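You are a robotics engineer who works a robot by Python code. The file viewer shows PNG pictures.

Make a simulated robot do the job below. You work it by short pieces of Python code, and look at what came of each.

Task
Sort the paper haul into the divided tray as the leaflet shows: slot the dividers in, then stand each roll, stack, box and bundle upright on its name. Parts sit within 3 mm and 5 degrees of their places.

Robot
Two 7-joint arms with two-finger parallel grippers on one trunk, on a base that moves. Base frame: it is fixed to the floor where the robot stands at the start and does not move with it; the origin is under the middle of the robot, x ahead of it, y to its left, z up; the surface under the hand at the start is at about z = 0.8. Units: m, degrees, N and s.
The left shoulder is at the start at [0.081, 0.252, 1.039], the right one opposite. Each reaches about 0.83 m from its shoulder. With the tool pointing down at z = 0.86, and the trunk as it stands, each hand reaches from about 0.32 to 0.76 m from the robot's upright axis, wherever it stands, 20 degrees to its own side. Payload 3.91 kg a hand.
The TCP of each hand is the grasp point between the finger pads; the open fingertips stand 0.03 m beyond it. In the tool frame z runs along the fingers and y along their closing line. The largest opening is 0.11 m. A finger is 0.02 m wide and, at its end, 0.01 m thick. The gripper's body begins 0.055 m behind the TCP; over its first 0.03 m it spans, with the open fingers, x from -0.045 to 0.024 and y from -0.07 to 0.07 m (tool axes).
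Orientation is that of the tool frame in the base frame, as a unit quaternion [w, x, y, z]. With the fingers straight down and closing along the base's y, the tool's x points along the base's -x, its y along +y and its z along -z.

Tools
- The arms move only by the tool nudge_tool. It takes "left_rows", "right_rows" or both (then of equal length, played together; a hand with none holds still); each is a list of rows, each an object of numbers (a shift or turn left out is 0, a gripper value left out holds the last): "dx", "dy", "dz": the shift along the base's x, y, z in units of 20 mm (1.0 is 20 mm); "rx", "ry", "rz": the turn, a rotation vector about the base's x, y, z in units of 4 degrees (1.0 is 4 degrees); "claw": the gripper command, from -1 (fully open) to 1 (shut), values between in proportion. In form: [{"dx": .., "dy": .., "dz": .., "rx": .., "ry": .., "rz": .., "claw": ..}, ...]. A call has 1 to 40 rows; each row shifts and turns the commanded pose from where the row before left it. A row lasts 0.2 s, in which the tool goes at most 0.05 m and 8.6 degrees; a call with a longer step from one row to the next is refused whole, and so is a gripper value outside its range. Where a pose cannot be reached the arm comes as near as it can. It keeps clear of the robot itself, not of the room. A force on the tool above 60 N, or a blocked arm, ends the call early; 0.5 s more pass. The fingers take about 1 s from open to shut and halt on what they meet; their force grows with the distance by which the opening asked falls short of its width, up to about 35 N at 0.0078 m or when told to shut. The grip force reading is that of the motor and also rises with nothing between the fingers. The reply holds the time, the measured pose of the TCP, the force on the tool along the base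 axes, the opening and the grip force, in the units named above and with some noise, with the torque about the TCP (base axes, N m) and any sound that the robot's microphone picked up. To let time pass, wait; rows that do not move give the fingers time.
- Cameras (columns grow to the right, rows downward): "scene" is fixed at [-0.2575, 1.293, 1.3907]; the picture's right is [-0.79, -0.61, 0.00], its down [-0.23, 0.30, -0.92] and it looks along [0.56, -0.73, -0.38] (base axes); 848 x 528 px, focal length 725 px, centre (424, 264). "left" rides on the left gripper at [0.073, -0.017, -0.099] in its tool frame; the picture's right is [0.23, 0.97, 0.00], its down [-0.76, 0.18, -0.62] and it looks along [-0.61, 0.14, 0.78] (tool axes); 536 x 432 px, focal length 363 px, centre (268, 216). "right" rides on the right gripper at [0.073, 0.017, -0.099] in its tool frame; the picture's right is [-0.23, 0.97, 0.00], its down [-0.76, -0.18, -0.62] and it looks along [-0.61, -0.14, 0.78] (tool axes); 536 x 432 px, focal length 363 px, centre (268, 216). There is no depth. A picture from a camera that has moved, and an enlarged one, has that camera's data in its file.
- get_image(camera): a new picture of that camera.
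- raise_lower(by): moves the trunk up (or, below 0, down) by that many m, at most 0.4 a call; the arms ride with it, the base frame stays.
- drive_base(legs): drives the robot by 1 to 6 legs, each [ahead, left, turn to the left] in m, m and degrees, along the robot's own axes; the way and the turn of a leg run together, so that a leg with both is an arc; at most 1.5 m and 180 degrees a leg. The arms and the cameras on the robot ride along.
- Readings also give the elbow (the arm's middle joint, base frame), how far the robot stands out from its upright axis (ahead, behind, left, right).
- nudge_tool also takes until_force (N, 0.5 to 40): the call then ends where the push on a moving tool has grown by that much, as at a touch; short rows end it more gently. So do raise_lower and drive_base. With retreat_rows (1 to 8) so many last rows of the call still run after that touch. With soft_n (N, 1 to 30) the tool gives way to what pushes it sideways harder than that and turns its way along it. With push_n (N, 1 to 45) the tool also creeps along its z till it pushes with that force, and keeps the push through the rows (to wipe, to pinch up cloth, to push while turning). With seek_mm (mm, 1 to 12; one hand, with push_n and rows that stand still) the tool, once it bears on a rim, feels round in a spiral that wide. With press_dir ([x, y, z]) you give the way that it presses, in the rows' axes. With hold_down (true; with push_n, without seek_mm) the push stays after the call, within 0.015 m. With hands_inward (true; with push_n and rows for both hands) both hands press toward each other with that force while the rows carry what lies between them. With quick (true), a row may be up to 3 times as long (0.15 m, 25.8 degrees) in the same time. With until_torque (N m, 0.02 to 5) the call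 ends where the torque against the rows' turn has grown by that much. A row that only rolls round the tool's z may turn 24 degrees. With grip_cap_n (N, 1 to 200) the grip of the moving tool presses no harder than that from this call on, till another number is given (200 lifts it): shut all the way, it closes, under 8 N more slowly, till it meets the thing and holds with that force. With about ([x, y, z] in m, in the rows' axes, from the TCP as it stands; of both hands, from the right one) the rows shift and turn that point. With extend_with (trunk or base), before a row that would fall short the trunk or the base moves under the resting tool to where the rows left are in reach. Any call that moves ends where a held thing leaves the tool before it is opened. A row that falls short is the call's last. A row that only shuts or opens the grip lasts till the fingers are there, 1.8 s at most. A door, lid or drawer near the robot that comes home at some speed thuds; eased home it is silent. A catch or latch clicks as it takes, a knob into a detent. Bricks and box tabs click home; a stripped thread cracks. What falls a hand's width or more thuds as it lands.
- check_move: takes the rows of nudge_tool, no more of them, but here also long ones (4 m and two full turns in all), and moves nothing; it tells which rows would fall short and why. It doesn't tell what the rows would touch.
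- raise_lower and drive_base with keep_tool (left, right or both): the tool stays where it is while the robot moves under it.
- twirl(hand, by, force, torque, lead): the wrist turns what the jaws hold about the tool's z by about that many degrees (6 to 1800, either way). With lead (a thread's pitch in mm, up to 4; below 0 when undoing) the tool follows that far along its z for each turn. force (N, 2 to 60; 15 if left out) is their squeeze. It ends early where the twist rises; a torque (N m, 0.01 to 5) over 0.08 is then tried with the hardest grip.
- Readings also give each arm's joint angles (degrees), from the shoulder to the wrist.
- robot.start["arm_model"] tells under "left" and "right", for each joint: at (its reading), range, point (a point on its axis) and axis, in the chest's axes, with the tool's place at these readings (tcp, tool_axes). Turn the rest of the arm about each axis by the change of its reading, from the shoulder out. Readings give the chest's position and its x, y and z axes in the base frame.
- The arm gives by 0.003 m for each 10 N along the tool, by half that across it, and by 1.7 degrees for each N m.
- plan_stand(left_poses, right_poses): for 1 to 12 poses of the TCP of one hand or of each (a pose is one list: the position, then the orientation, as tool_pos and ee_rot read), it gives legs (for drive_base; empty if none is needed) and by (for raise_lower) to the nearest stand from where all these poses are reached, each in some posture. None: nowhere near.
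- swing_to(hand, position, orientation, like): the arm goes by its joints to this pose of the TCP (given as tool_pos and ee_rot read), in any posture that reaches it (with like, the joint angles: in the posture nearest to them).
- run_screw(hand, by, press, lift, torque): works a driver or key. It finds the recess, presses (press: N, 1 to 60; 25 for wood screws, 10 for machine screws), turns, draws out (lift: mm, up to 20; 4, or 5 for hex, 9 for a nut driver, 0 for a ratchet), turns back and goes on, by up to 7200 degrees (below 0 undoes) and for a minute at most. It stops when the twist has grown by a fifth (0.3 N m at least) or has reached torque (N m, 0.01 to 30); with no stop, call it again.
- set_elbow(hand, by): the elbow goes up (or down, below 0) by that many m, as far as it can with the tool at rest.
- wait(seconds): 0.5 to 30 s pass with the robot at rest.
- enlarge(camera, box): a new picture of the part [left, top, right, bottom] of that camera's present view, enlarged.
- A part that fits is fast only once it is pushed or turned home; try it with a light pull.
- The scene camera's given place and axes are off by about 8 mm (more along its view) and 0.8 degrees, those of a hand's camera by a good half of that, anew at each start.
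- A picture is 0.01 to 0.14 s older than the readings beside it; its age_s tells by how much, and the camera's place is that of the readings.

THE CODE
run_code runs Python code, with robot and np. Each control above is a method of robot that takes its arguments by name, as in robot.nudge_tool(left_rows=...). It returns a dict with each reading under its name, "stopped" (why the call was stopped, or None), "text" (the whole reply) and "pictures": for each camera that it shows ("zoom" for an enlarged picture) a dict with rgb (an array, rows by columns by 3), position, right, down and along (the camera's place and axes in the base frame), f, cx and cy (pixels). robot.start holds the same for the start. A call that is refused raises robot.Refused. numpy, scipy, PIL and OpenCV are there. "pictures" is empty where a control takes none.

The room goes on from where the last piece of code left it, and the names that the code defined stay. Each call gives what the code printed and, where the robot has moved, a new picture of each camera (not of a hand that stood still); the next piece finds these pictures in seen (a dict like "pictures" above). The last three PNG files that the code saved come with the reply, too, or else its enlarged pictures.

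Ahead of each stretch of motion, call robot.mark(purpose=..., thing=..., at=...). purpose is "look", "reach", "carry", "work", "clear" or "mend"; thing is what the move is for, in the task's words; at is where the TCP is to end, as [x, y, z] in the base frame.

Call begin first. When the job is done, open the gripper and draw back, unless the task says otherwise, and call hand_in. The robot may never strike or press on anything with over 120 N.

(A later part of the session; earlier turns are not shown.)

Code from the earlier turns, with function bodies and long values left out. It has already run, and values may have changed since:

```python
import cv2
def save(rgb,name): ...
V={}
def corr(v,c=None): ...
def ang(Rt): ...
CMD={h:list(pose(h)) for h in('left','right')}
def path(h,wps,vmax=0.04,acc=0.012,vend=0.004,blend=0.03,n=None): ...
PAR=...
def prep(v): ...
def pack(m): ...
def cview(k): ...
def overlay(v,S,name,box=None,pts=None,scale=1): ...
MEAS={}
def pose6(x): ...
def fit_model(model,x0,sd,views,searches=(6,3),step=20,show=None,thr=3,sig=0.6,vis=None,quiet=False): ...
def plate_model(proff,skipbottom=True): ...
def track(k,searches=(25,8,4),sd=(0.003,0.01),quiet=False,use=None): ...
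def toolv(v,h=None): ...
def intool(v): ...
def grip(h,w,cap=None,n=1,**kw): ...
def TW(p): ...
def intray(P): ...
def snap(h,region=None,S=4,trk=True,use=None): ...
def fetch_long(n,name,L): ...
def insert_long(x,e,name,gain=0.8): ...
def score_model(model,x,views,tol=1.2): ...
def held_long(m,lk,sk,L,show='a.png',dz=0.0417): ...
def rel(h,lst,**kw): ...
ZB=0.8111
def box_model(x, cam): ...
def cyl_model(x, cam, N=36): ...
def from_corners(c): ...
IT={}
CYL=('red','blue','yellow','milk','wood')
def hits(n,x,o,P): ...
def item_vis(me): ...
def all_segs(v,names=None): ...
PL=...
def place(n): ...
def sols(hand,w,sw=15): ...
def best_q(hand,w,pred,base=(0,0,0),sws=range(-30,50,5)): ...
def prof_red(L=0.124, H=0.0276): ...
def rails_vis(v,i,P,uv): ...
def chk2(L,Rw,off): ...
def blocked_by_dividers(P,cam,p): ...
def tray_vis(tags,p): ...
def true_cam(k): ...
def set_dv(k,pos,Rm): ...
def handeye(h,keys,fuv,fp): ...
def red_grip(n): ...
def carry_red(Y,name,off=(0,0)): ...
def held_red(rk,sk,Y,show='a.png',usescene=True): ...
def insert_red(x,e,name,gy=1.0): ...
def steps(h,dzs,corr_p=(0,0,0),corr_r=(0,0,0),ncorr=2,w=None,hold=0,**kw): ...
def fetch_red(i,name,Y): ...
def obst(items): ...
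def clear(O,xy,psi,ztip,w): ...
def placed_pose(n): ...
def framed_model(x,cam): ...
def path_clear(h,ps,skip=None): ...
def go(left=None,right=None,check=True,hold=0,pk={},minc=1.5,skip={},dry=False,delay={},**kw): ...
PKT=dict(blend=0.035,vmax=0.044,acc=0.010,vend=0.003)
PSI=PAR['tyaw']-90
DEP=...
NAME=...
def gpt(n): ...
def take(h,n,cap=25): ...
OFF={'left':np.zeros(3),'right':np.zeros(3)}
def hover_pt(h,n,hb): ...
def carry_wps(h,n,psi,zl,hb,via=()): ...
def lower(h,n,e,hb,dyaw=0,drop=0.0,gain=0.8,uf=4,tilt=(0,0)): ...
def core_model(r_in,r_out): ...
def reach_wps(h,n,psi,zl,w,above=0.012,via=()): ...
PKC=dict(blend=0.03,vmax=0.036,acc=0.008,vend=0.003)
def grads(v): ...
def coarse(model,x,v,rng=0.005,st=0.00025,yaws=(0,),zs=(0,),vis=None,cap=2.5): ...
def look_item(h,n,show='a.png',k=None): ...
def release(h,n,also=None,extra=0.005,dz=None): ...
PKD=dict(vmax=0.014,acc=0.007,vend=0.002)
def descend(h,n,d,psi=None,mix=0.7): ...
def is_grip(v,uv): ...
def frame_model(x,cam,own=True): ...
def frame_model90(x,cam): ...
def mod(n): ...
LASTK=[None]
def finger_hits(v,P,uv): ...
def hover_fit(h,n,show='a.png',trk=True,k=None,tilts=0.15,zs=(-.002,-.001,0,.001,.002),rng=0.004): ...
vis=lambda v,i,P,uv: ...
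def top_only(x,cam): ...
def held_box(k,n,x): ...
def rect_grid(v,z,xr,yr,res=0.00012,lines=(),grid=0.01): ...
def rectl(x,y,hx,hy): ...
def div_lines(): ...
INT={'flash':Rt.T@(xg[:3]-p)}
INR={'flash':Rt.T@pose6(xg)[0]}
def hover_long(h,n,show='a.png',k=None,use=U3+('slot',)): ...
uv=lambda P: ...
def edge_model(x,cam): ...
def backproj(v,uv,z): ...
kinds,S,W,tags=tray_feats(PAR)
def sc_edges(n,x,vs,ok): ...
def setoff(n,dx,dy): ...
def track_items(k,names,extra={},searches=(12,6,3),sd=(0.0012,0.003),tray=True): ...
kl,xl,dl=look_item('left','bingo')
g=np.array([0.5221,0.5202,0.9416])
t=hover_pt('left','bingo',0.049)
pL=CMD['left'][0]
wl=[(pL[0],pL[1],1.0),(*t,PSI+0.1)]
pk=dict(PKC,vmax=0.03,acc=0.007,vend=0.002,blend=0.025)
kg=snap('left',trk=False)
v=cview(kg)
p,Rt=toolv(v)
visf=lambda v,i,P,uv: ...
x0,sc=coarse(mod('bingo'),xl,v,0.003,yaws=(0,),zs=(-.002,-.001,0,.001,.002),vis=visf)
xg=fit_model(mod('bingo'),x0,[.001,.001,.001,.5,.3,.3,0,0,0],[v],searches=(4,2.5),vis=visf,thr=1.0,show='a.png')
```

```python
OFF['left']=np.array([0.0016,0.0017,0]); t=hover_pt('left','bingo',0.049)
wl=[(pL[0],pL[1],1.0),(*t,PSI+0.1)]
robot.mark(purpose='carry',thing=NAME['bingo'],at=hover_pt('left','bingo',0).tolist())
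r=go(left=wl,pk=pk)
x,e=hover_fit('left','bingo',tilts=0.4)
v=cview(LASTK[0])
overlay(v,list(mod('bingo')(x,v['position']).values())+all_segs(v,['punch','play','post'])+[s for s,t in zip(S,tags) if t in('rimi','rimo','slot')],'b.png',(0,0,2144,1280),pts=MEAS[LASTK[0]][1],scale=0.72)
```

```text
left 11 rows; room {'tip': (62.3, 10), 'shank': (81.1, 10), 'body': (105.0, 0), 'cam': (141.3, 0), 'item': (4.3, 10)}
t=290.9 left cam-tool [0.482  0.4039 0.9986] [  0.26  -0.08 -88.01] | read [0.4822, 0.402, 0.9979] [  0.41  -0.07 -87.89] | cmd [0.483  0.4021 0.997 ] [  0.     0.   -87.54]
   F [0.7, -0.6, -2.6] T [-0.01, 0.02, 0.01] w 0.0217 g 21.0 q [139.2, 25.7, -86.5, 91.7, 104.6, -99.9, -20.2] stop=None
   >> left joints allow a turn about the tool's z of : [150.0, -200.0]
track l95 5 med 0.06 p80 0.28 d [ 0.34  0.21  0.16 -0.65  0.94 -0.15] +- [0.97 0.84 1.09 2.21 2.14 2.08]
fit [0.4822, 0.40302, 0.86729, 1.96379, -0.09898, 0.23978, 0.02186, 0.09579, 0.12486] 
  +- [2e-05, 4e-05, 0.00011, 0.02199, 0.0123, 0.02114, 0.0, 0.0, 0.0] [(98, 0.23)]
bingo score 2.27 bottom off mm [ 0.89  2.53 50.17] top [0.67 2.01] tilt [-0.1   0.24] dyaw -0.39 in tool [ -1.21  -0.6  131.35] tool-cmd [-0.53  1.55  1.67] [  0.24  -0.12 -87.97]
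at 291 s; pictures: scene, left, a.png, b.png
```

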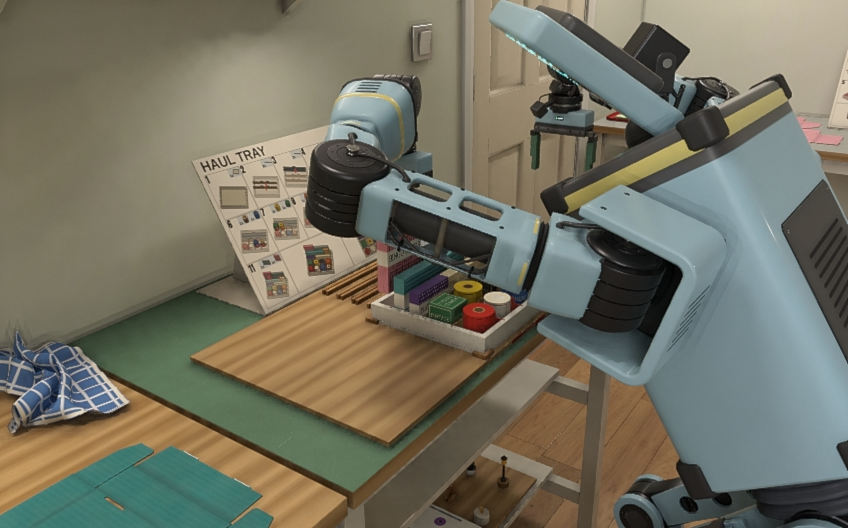

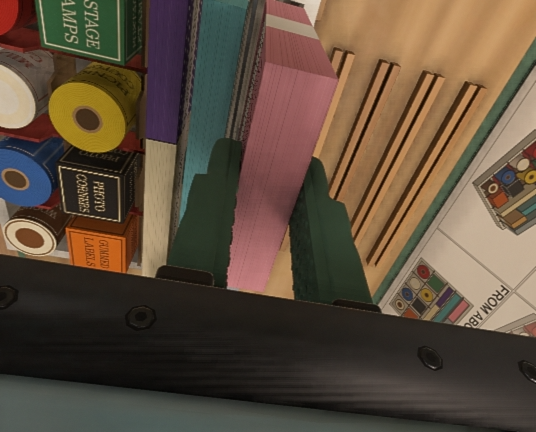

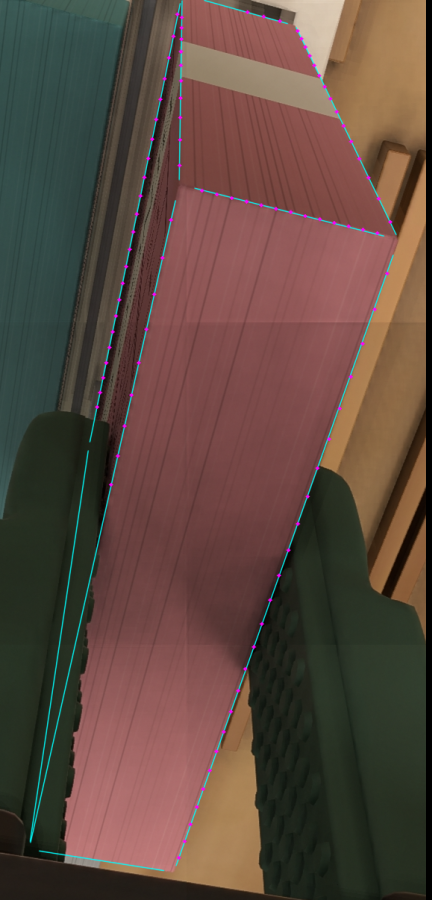

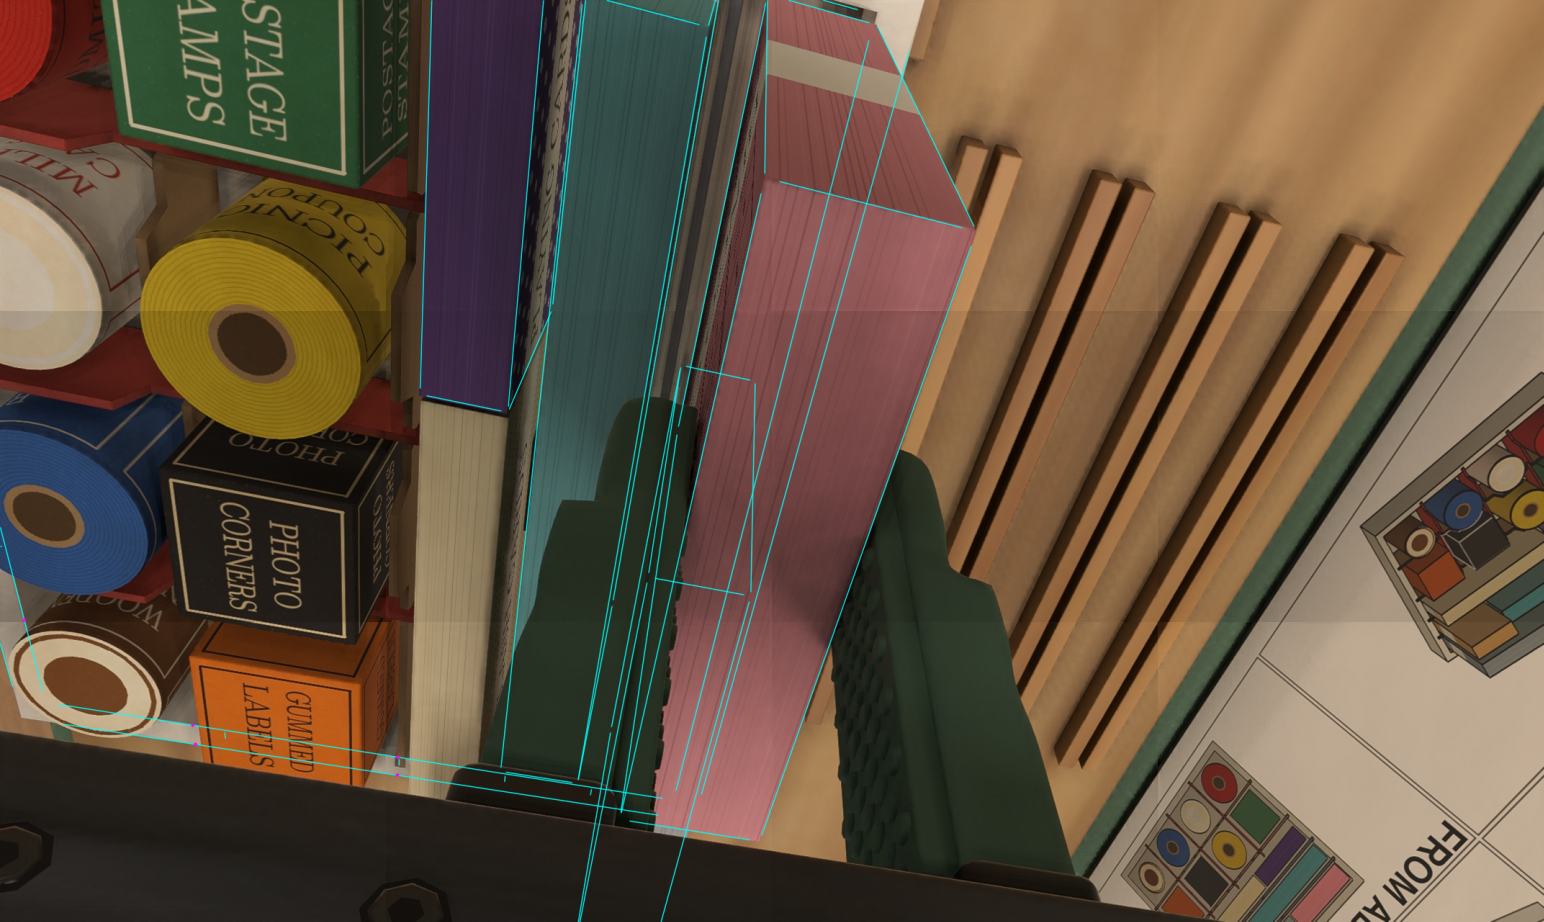

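```python
a=rect_grid(v,PAR['H'],(0.07,0.125),(0.10,0.145),res=0.00008,lines=div_lines())
ks=snap('scene',region=[360,230,440,320]); vs=corr(V[ks])
xs=sc_edges('bingo',x,vs,lambda P,uv:0.872<P[2]<0.94 and P[1]>0.44 and uv[1]>248*4)
print((intray(xs[:3])-intray(place('bingo')))*1000)
xs2=sc_edges('punch',IT['punch'],vs,lambda P,uv:0.855<P[2]<0.895 and P[1]>0.44)
print((intray(xs2[:3])-intray(place('punch')))*1000)
overlay(vs,list(mod('bingo')(x,vs['position']).values())+[s for s,t in zip(S,tags) if t in('rimi','rimo')],'b.png',(360*4,230*4,440*4,320*4),scale=2.5)
save(a,'a.png')
```

```text
fit [0.48217, 0.40245, 0.86729, 1.96379, -0.09898, 0.23978, 0.02186, 0.09579, 0.12486] 
  +- [0.0003, 0.00034, 0.0003, 0.0, 0.0, 0.0, 0.0, 0.0, 0.0] [(28, 0.14)]
[ 0.8365  1.9683 50.1708]
fit [0.45362, 0.35265, 0.81712, 2.35502, 0.0, 0.0, 0.02094, 0.18735, 0.08247] 
  +- [0.00029, 0.00036, 0.0003, 0.0, 0.0, 0.0, 0.0, 0.0, 0.0] [(19, 0.08)]
[ 0.2813 -0.57   -0.    ]
at 291 s; pictures: b.png, a.png
```

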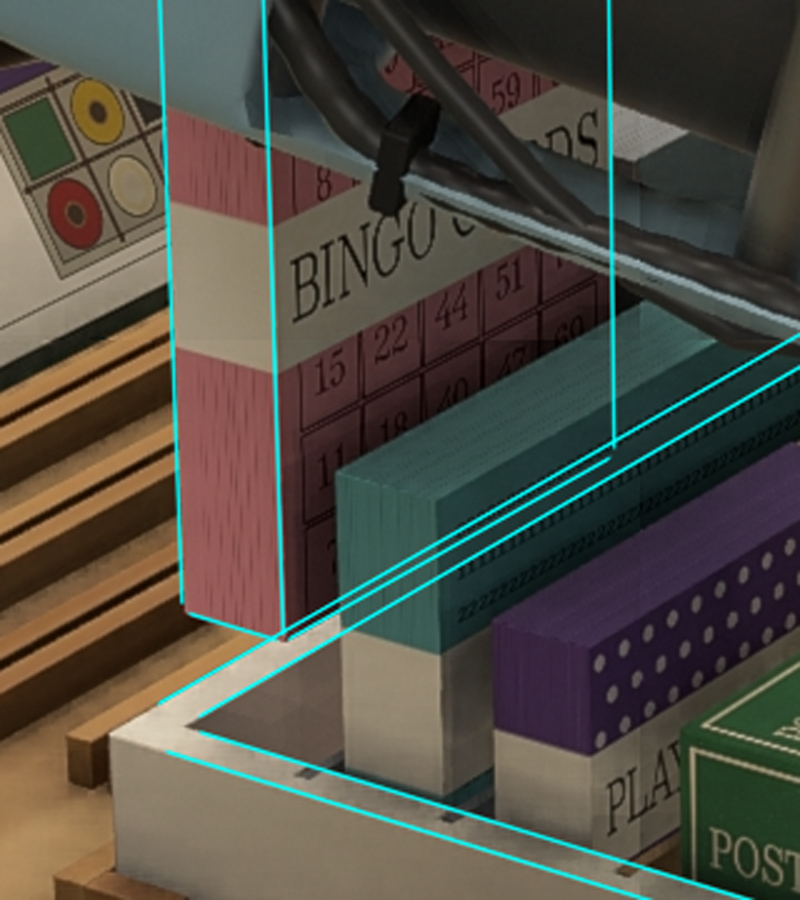

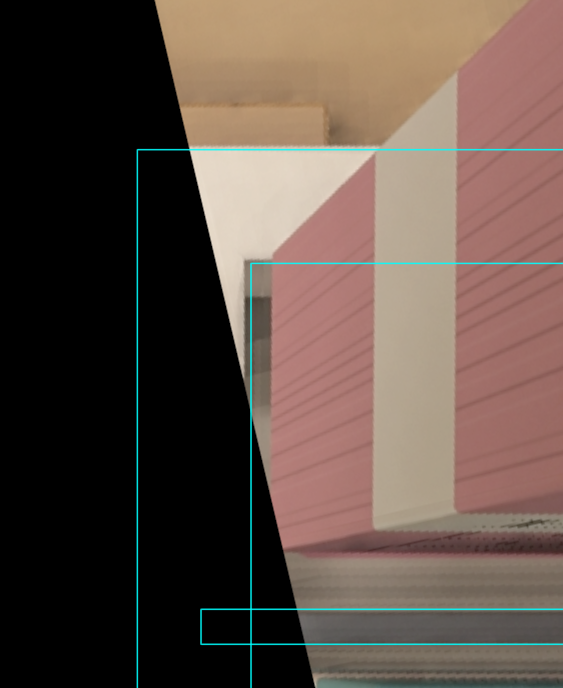

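```python
r=lower('left','bingo',np.array([0.0,0.002,0]),0.0498,dyaw=0.15,gain=1.0)
k=snap('left',trk=False); oldb=IT['bingo'].copy(); IT['bingo']=placed_pose('bingo')
track_items(k,['play','flash','punch'],searches=(8,5,3))
x2,e2=hover_fit('left','bingo',tilts=0.4,k=k)
v=cview(k)
overlay(v,list(mod('bingo')(x2,v['position']).values())+all_segs(v,['punch','play','flash'])+[s for s,t in zip(S,tags) if t in('rimi','rimo','slot')],'a.png',(0,0,2144,1280),pts=MEAS[k][1],scale=0.72)
ks=snap('scene',region=[360,230,440,320]); vs=corr(V[ks])
xs=sc_edges('bingo',x2,vs,lambda P,uv:0.852<P[2]<0.92 and P[1]>0.44 and uv[1]>262*4)
print((intray(xs[:3])-intray(place('bingo')))*1000)
overlay(vs,list(mod('bingo')(x2,vs['position']).values())+[s for s,t in zip(S,tags) if t in('rimi','rimo')],'b.png',(360*4,230*4,440*4,320*4),scale=2.5)
```

```text
t=294.1 left cam-tool [0.4823 0.4019 0.9482] [  0.12  -0.05 -87.38] | read [0.482, 0.4002, 0.9487] [  0.    -0.16 -87.41] | cmd [0.4831 0.4002 0.9457] [  0.     0.   -87.39]
   F [-0.3, 1.9, 3.1] T [-0.09, 0.01, -0.02] w 0.0217 g 21.2 q [135.3, 26.6, -89.3, 94.9, 101.0, -95.1, -18.6] stop=None
   >> left joints allow a turn about the tool's z of : [150.0, -210.0]
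went down 0.0492 of 0.0498
track l97 50 med 0.55 p80 1.56 d [-0.78 -0.49  1.62  0.69  1.82  3.32] +- [0.25 0.38 0.25 1.57 1.38 1.53]
fit [0.48196, 0.40037, 0.81529, 2.45631, -0.24237, 0.15674, 0.02186, 0.09579, 0.12486] 
  +- [7e-05, 9e-05, 0.00011, 0.02628, 0.0325, 0.04598, 0.0, 0.0, 0.0] [(67, 0.14)]
bingo score 2.27 bottom off mm [ 0.54 -0.1  -1.83] top [ 0.01 -0.44] tilt [-0.24  0.16] dyaw 0.1 in tool [ -1.31  -0.56 131.23] tool-cmd [-1.17  1.05  0.85] [  0.22  -0.23 -87.47]
fit [0.48194, 0.40042, 0.81529, 2.45631, -0.24237, 0.15674, 0.02186, 0.09579, 0.12486] 
  +- [0.00029, 0.00035, 0.0003, 0.0, 0.0, 0.0, 0.0, 0.0, 0.0] [(28, 0.19)]
[ 0.521  -0.054  -1.8254]
at 294 s; pictures: scene, left, a.png, b.png
```

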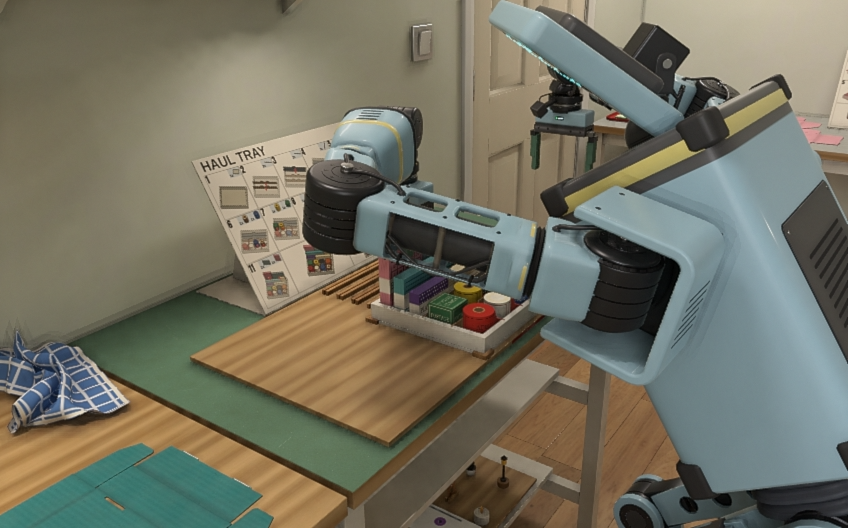

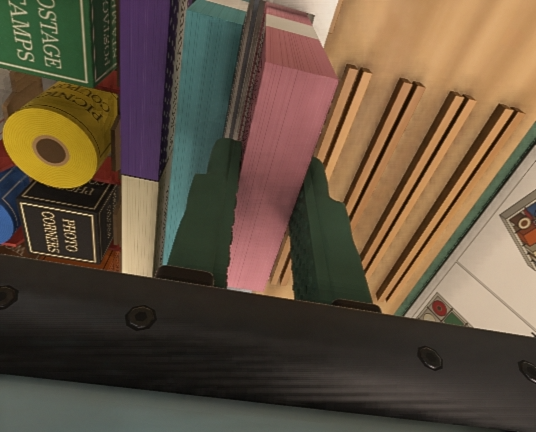

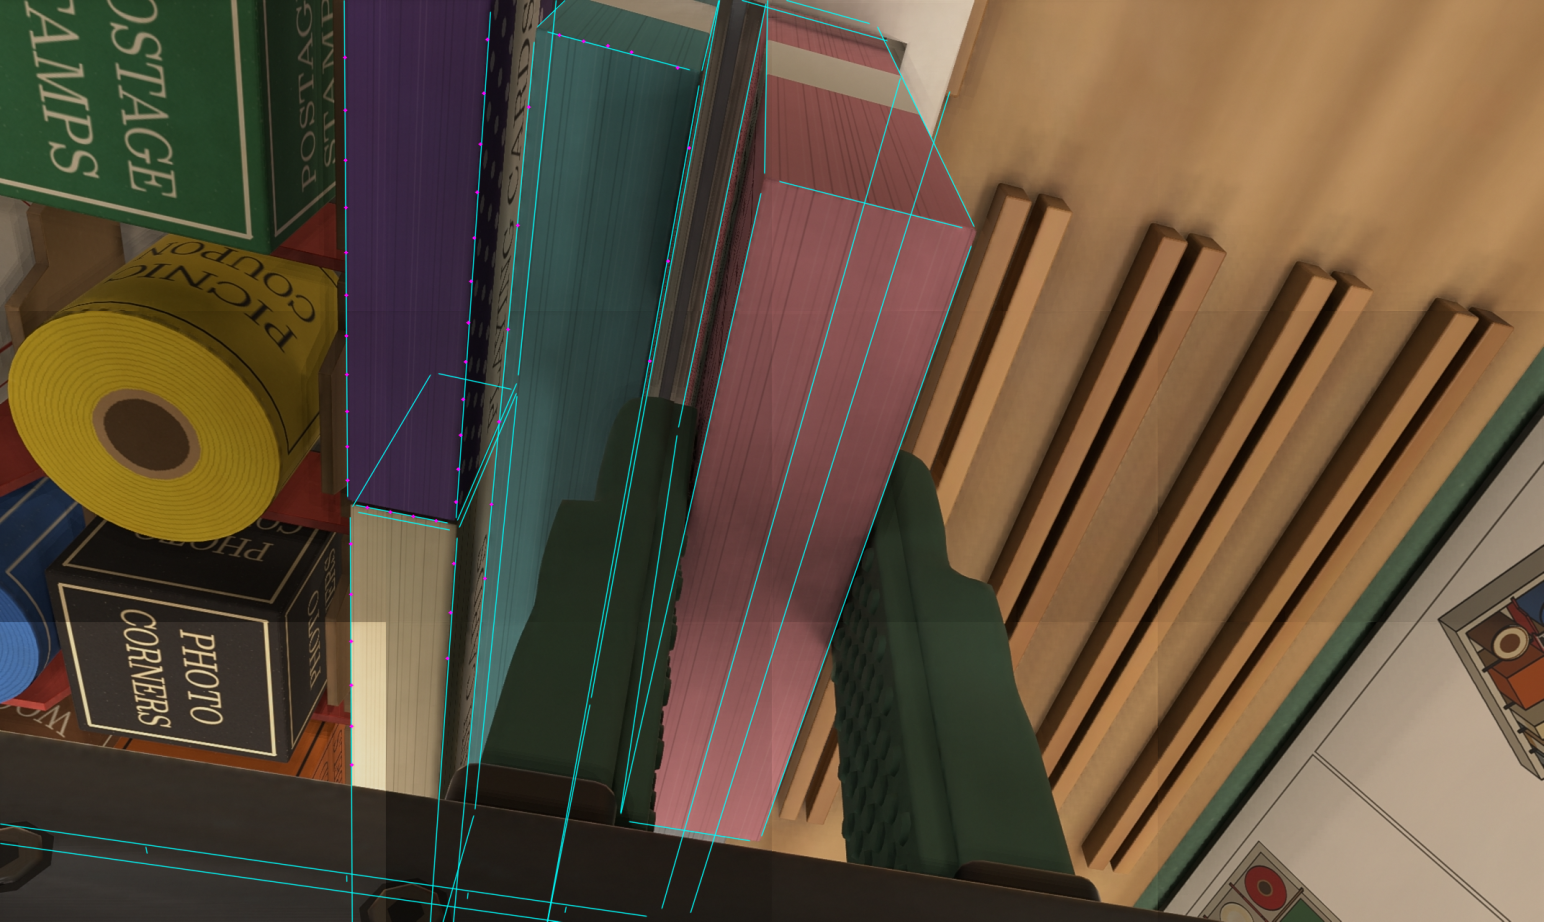

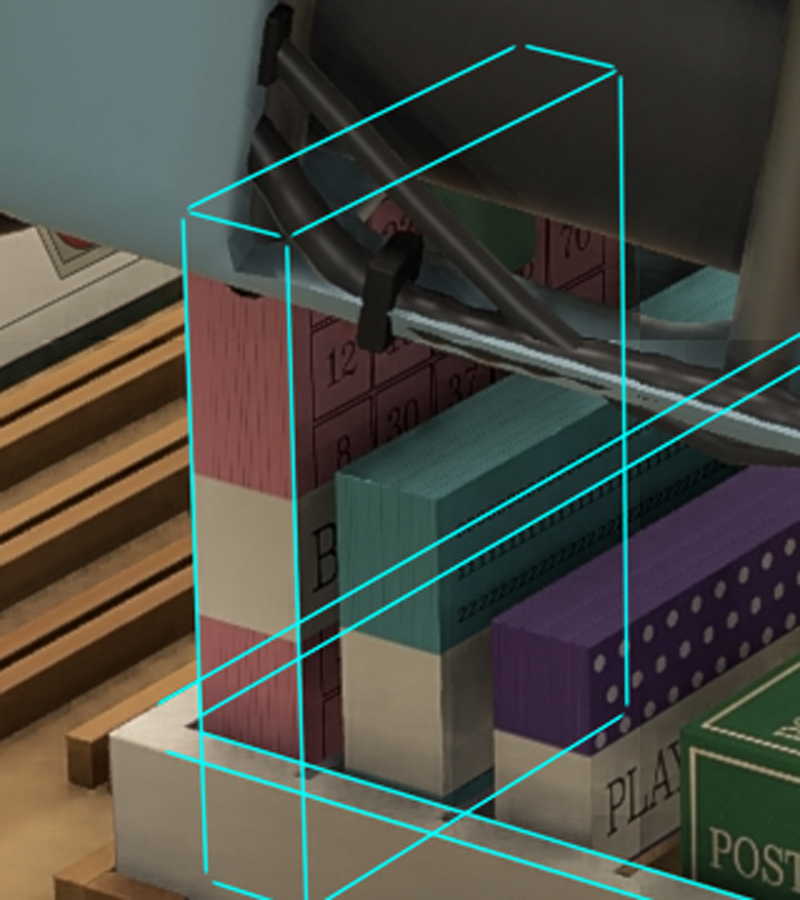

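```python
pL=CMD['left'][0]; end=(0.405,0.47,1.14)
robot.mark(purpose='clear',thing=NAME['bingo'],at=list(end))
r=release('left','bingo',extra=0.006)
pL=CMD['left'][0]
wl=[(pL[0],pL[1],1.04),(*end,None,0.11)]
r=go(left=wl,pk=PKT,minc=1.0)
KF=snap('left',region=[0,0,536,320],trk=False); KSF=snap('scene',region=[360,205,570,370])
v=corr(V[KSF]); im=v['rgb'][205*4:370*4,360*4:570*4]; save(cv2.resize(im,None,fx=1.8,fy=1.8,interpolation=cv2.INTER_CUBIC),'b.png')
save(V[KF]['rgb'][0:1280,300:1900],'a.png')
```

```text
t=294.8 left cam-tool [0.4822 0.4018 0.9481] [  0.12  -0.04 -87.39] | read [0.4819, 0.4001, 0.9485] [  0.    -0.16 -87.41] | cmd [0.4831 0.4002 0.9475] [  0.     0.   -87.39]
   F [-0.2, 0.3, -0.8] T [0.01, -0.01, -0.01] w 0.0275 g 0.1 q [135.3, 26.6, -89.3, 94.9, 101.0, -95.1, -18.5] stop=None
   >> left joints allow a turn about the tool's z of : [150.0, -210.0]
left 11 rows; room {'tip': (1.3, 0), 'shank': (4.2, 0), 'body': (63.0, 0), 'cam': (80.0, 0)}
t=297.3 left cam-tool [0.4038 0.471  1.1421] [  0.36  -0.17 -87.42] | read [0.4041, 0.4697, 1.1418] [  0.33  -0.15 -87.25] | cmd [0.405 0.47  1.14 ] [  0.     0.   -87.39]
   F [-0.2, 0.1, -0.1] T [0.03, 0.0, 0.01] w 0.1082 g 0.1 q [152.6, 34.9, -77.3, 96.5, 119.4, -114.9, -16.5] stop=None
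   >> left joints allow a turn about the tool's z of : [150.0, -190.0]
at 297 s; pictures: scene, left, b.png, a.png
```

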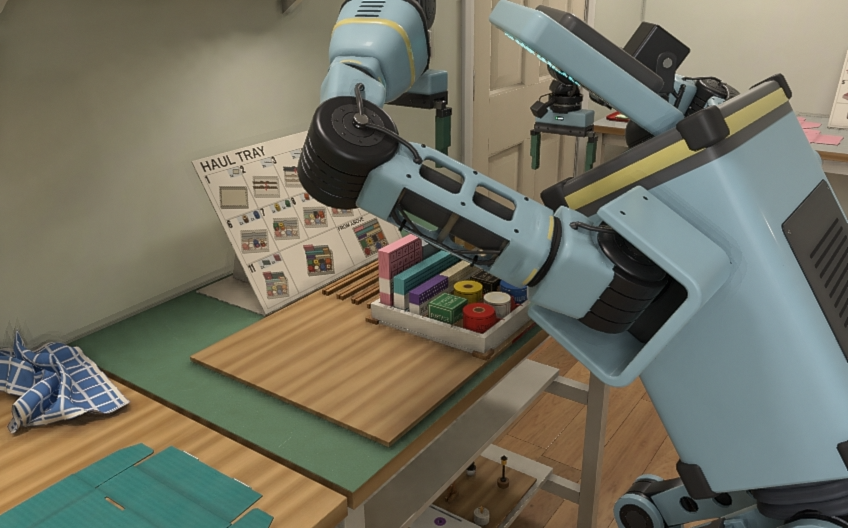

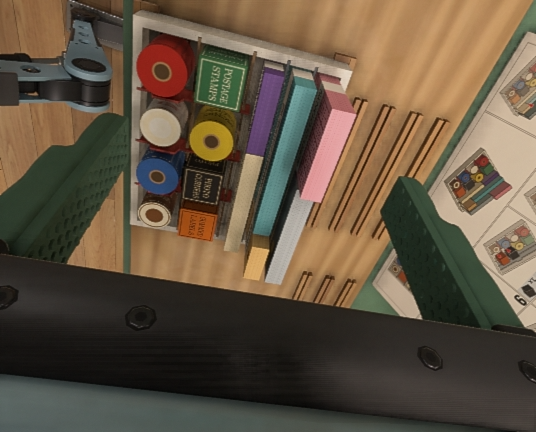

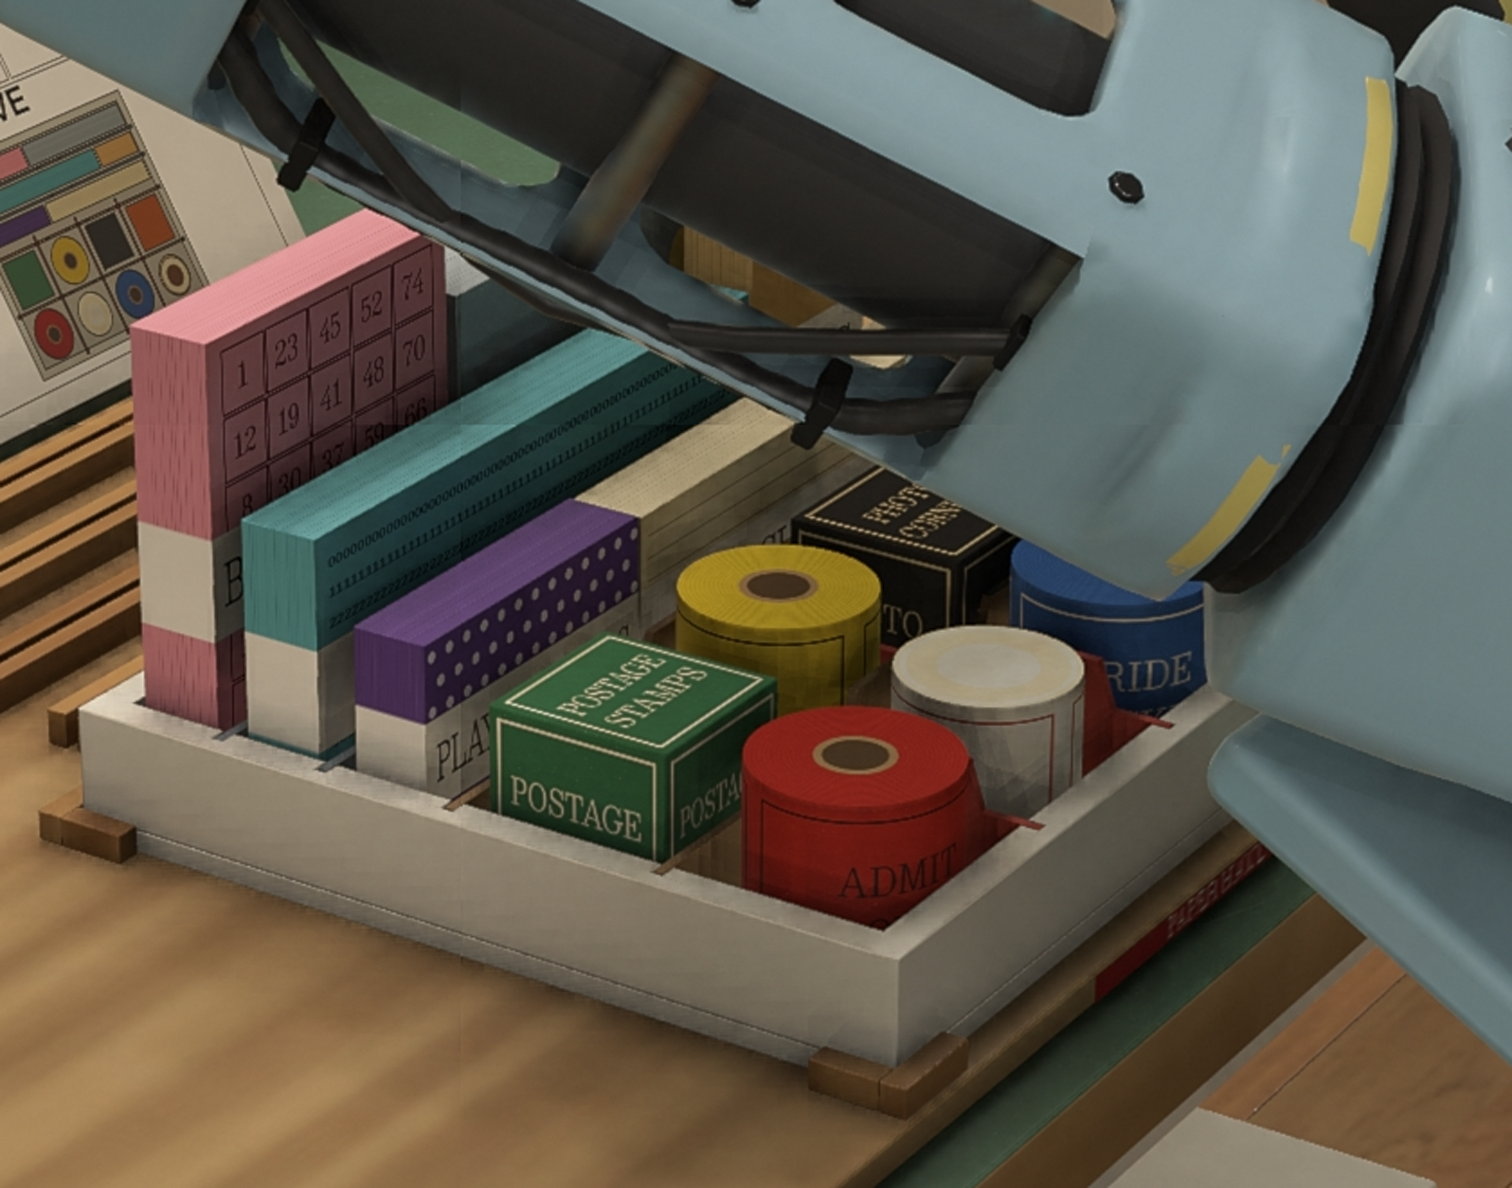

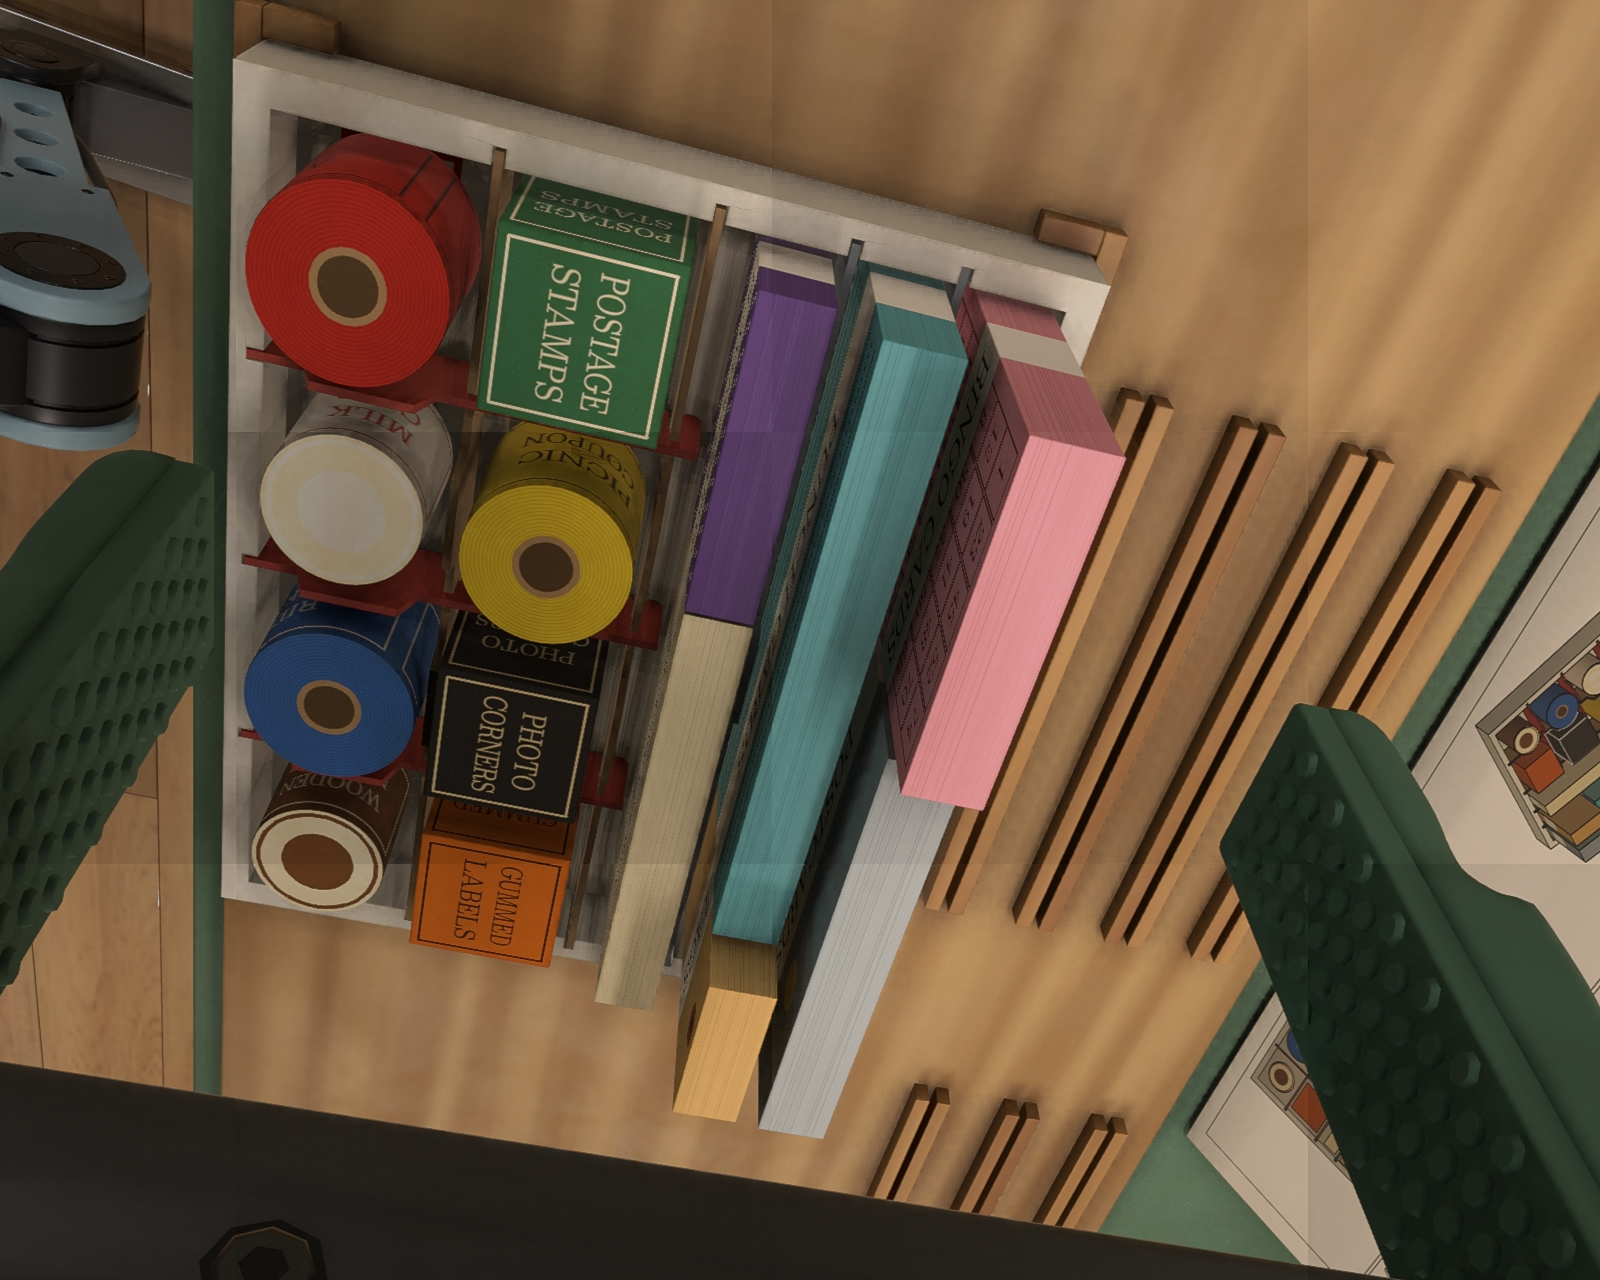

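```python
track(KF,searches=(12,6,4),sd=(0.0012,0.003),use=('rimi','rimo','slot'))
v=cview(KF); FIN={}
trayb=[PAR['tx'],PAR['ty'],ZB,PAR['tyaw'],0,0,0.226,0.268,0.033]
for n in PL:
    def vis(v,i,P,uv): return P[2]>PAR['tz']+0.041 and not any(hits(m,y,v['position'],P) for m,y in IT.items() if m!=n)
    x0=placed_pose(n); x0,sc=coarse(mod(n),x0,v,0.003,yaws=(0,),zs=(0,),vis=vis)
    x=fit_model(mod(n),x0,[.002,.002,0,0 if n in CYL else 1,0,0,0,0,0],[v],searches=(3,2),step=14,vis=vis,thr=1.0,quiet=True); FIN[n]=x
    e=(intray(x[:3])-intray(place(n)))*1000
    print(f"{n:7s} off {e[0]:+.2f} {e[1]:+.2f} mm  |{np.hypot(*e[:2]):.2f}|  yaw {x[3]-PAR['tyaw']:+.2f}  score {sc:.2f}")
segs=[s for n in PL for s in mod(n)(FIN[n],v['position']).values() if min(s[0][2],s[1][2])>PAR['tz']+FIN[n][8]-.004]
overlay(v,segs+[s for s,t in zip(S,tags) if t in('rimi','rimo','slot')],'a.png',(480,0,1500,1180),scale=1.35)
```

```text
track l99 51 med 0.11 p80 0.27 d [-0.18 -1.13  0.98 -0.8  -0.31  0.47] +- [0.68 0.56 0.29 1.18 1.42 0.9 ]
red     off -1.49 -0.14 mm  |1.49|  yaw +0.00  score 2.50
milk    off +0.04 +0.54 mm  |0.54|  yaw +0.00  score 2.50
blue    off +0.74 +0.49 mm  |0.89|  yaw +0.00  score 2.50
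wood    off -0.27 +1.03 mm  |1.07|  yaw +0.00  score 2.41
green   off -0.25 +0.75 mm  |0.79|  yaw +0.15  score 2.50
yellow  off +0.43 +0.41 mm  |0.60|  yaw +0.00  score 2.50
black   off -1.97 -0.10 mm  |1.97|  yaw -0.32  score 2.44
orange  off -0.85 -0.12 mm  |0.86|  yaw -0.26  score 2.50
play    off +0.07 -0.54 mm  |0.55|  yaw -0.08  score 2.50
flash   off +0.20 +0.63 mm  |0.66|  yaw -0.04  score 2.48
punch   off +0.34 -0.47 mm  |0.58|  yaw -0.08  score 2.50
tags    off +0.39 +0.95 mm  |1.03|  yaw -0.00  score 2.38
bingo   off +0.51 -0.26 mm  |0.57|  yaw +0.13  score 2.47
post    off -0.52 -0.17 mm  |0.55|  yaw -0.09  score 2.50
at 297 s; pictures: a.png
```

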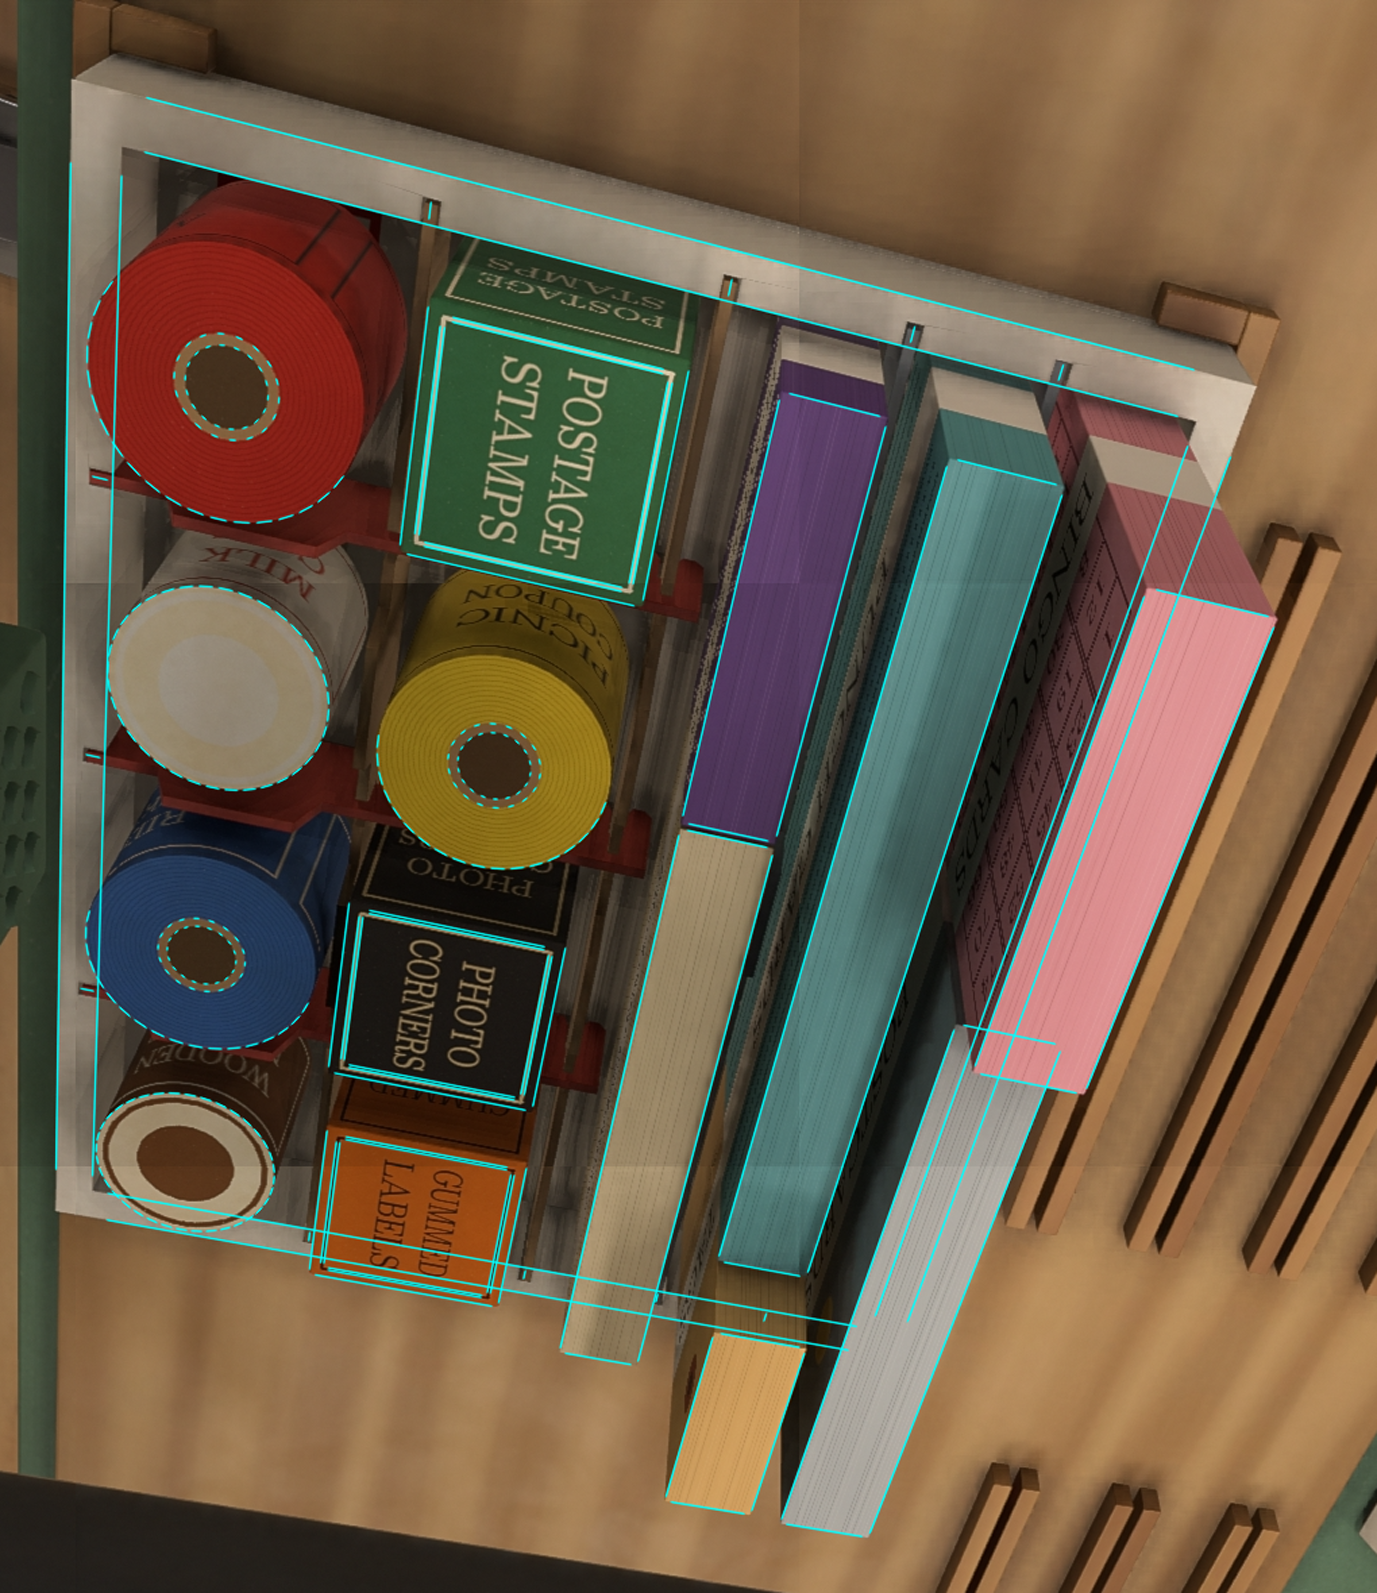

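```python
L=[]
for n in('green','black','orange'):
    q=intray(place(n)); L+=rectl(q[0],q[1],.0238,.0238)
a=rect_grid(v,0.052,(-.055,.015),(-.13,.13),res=0.00017,lines=L)
b=rect_grid(cview('l95'),0.052,(-.055,.015),(-.13,.13),res=0.00017,lines=L)
c=rect_grid(v,PAR['H'],(-.118,.118),(-.14,.14),res=0.00028,lines=div_lines())
save(np.vstack([a,b]),'a.png'); save(c,'b.png')
z=robot.enlarge(camera='left',box=[435,135,536,225])
save(z['pictures']['zoom']['rgb'],'c.png')
```

```text
at 297 s; pictures: a.png, b.png, c.png
```

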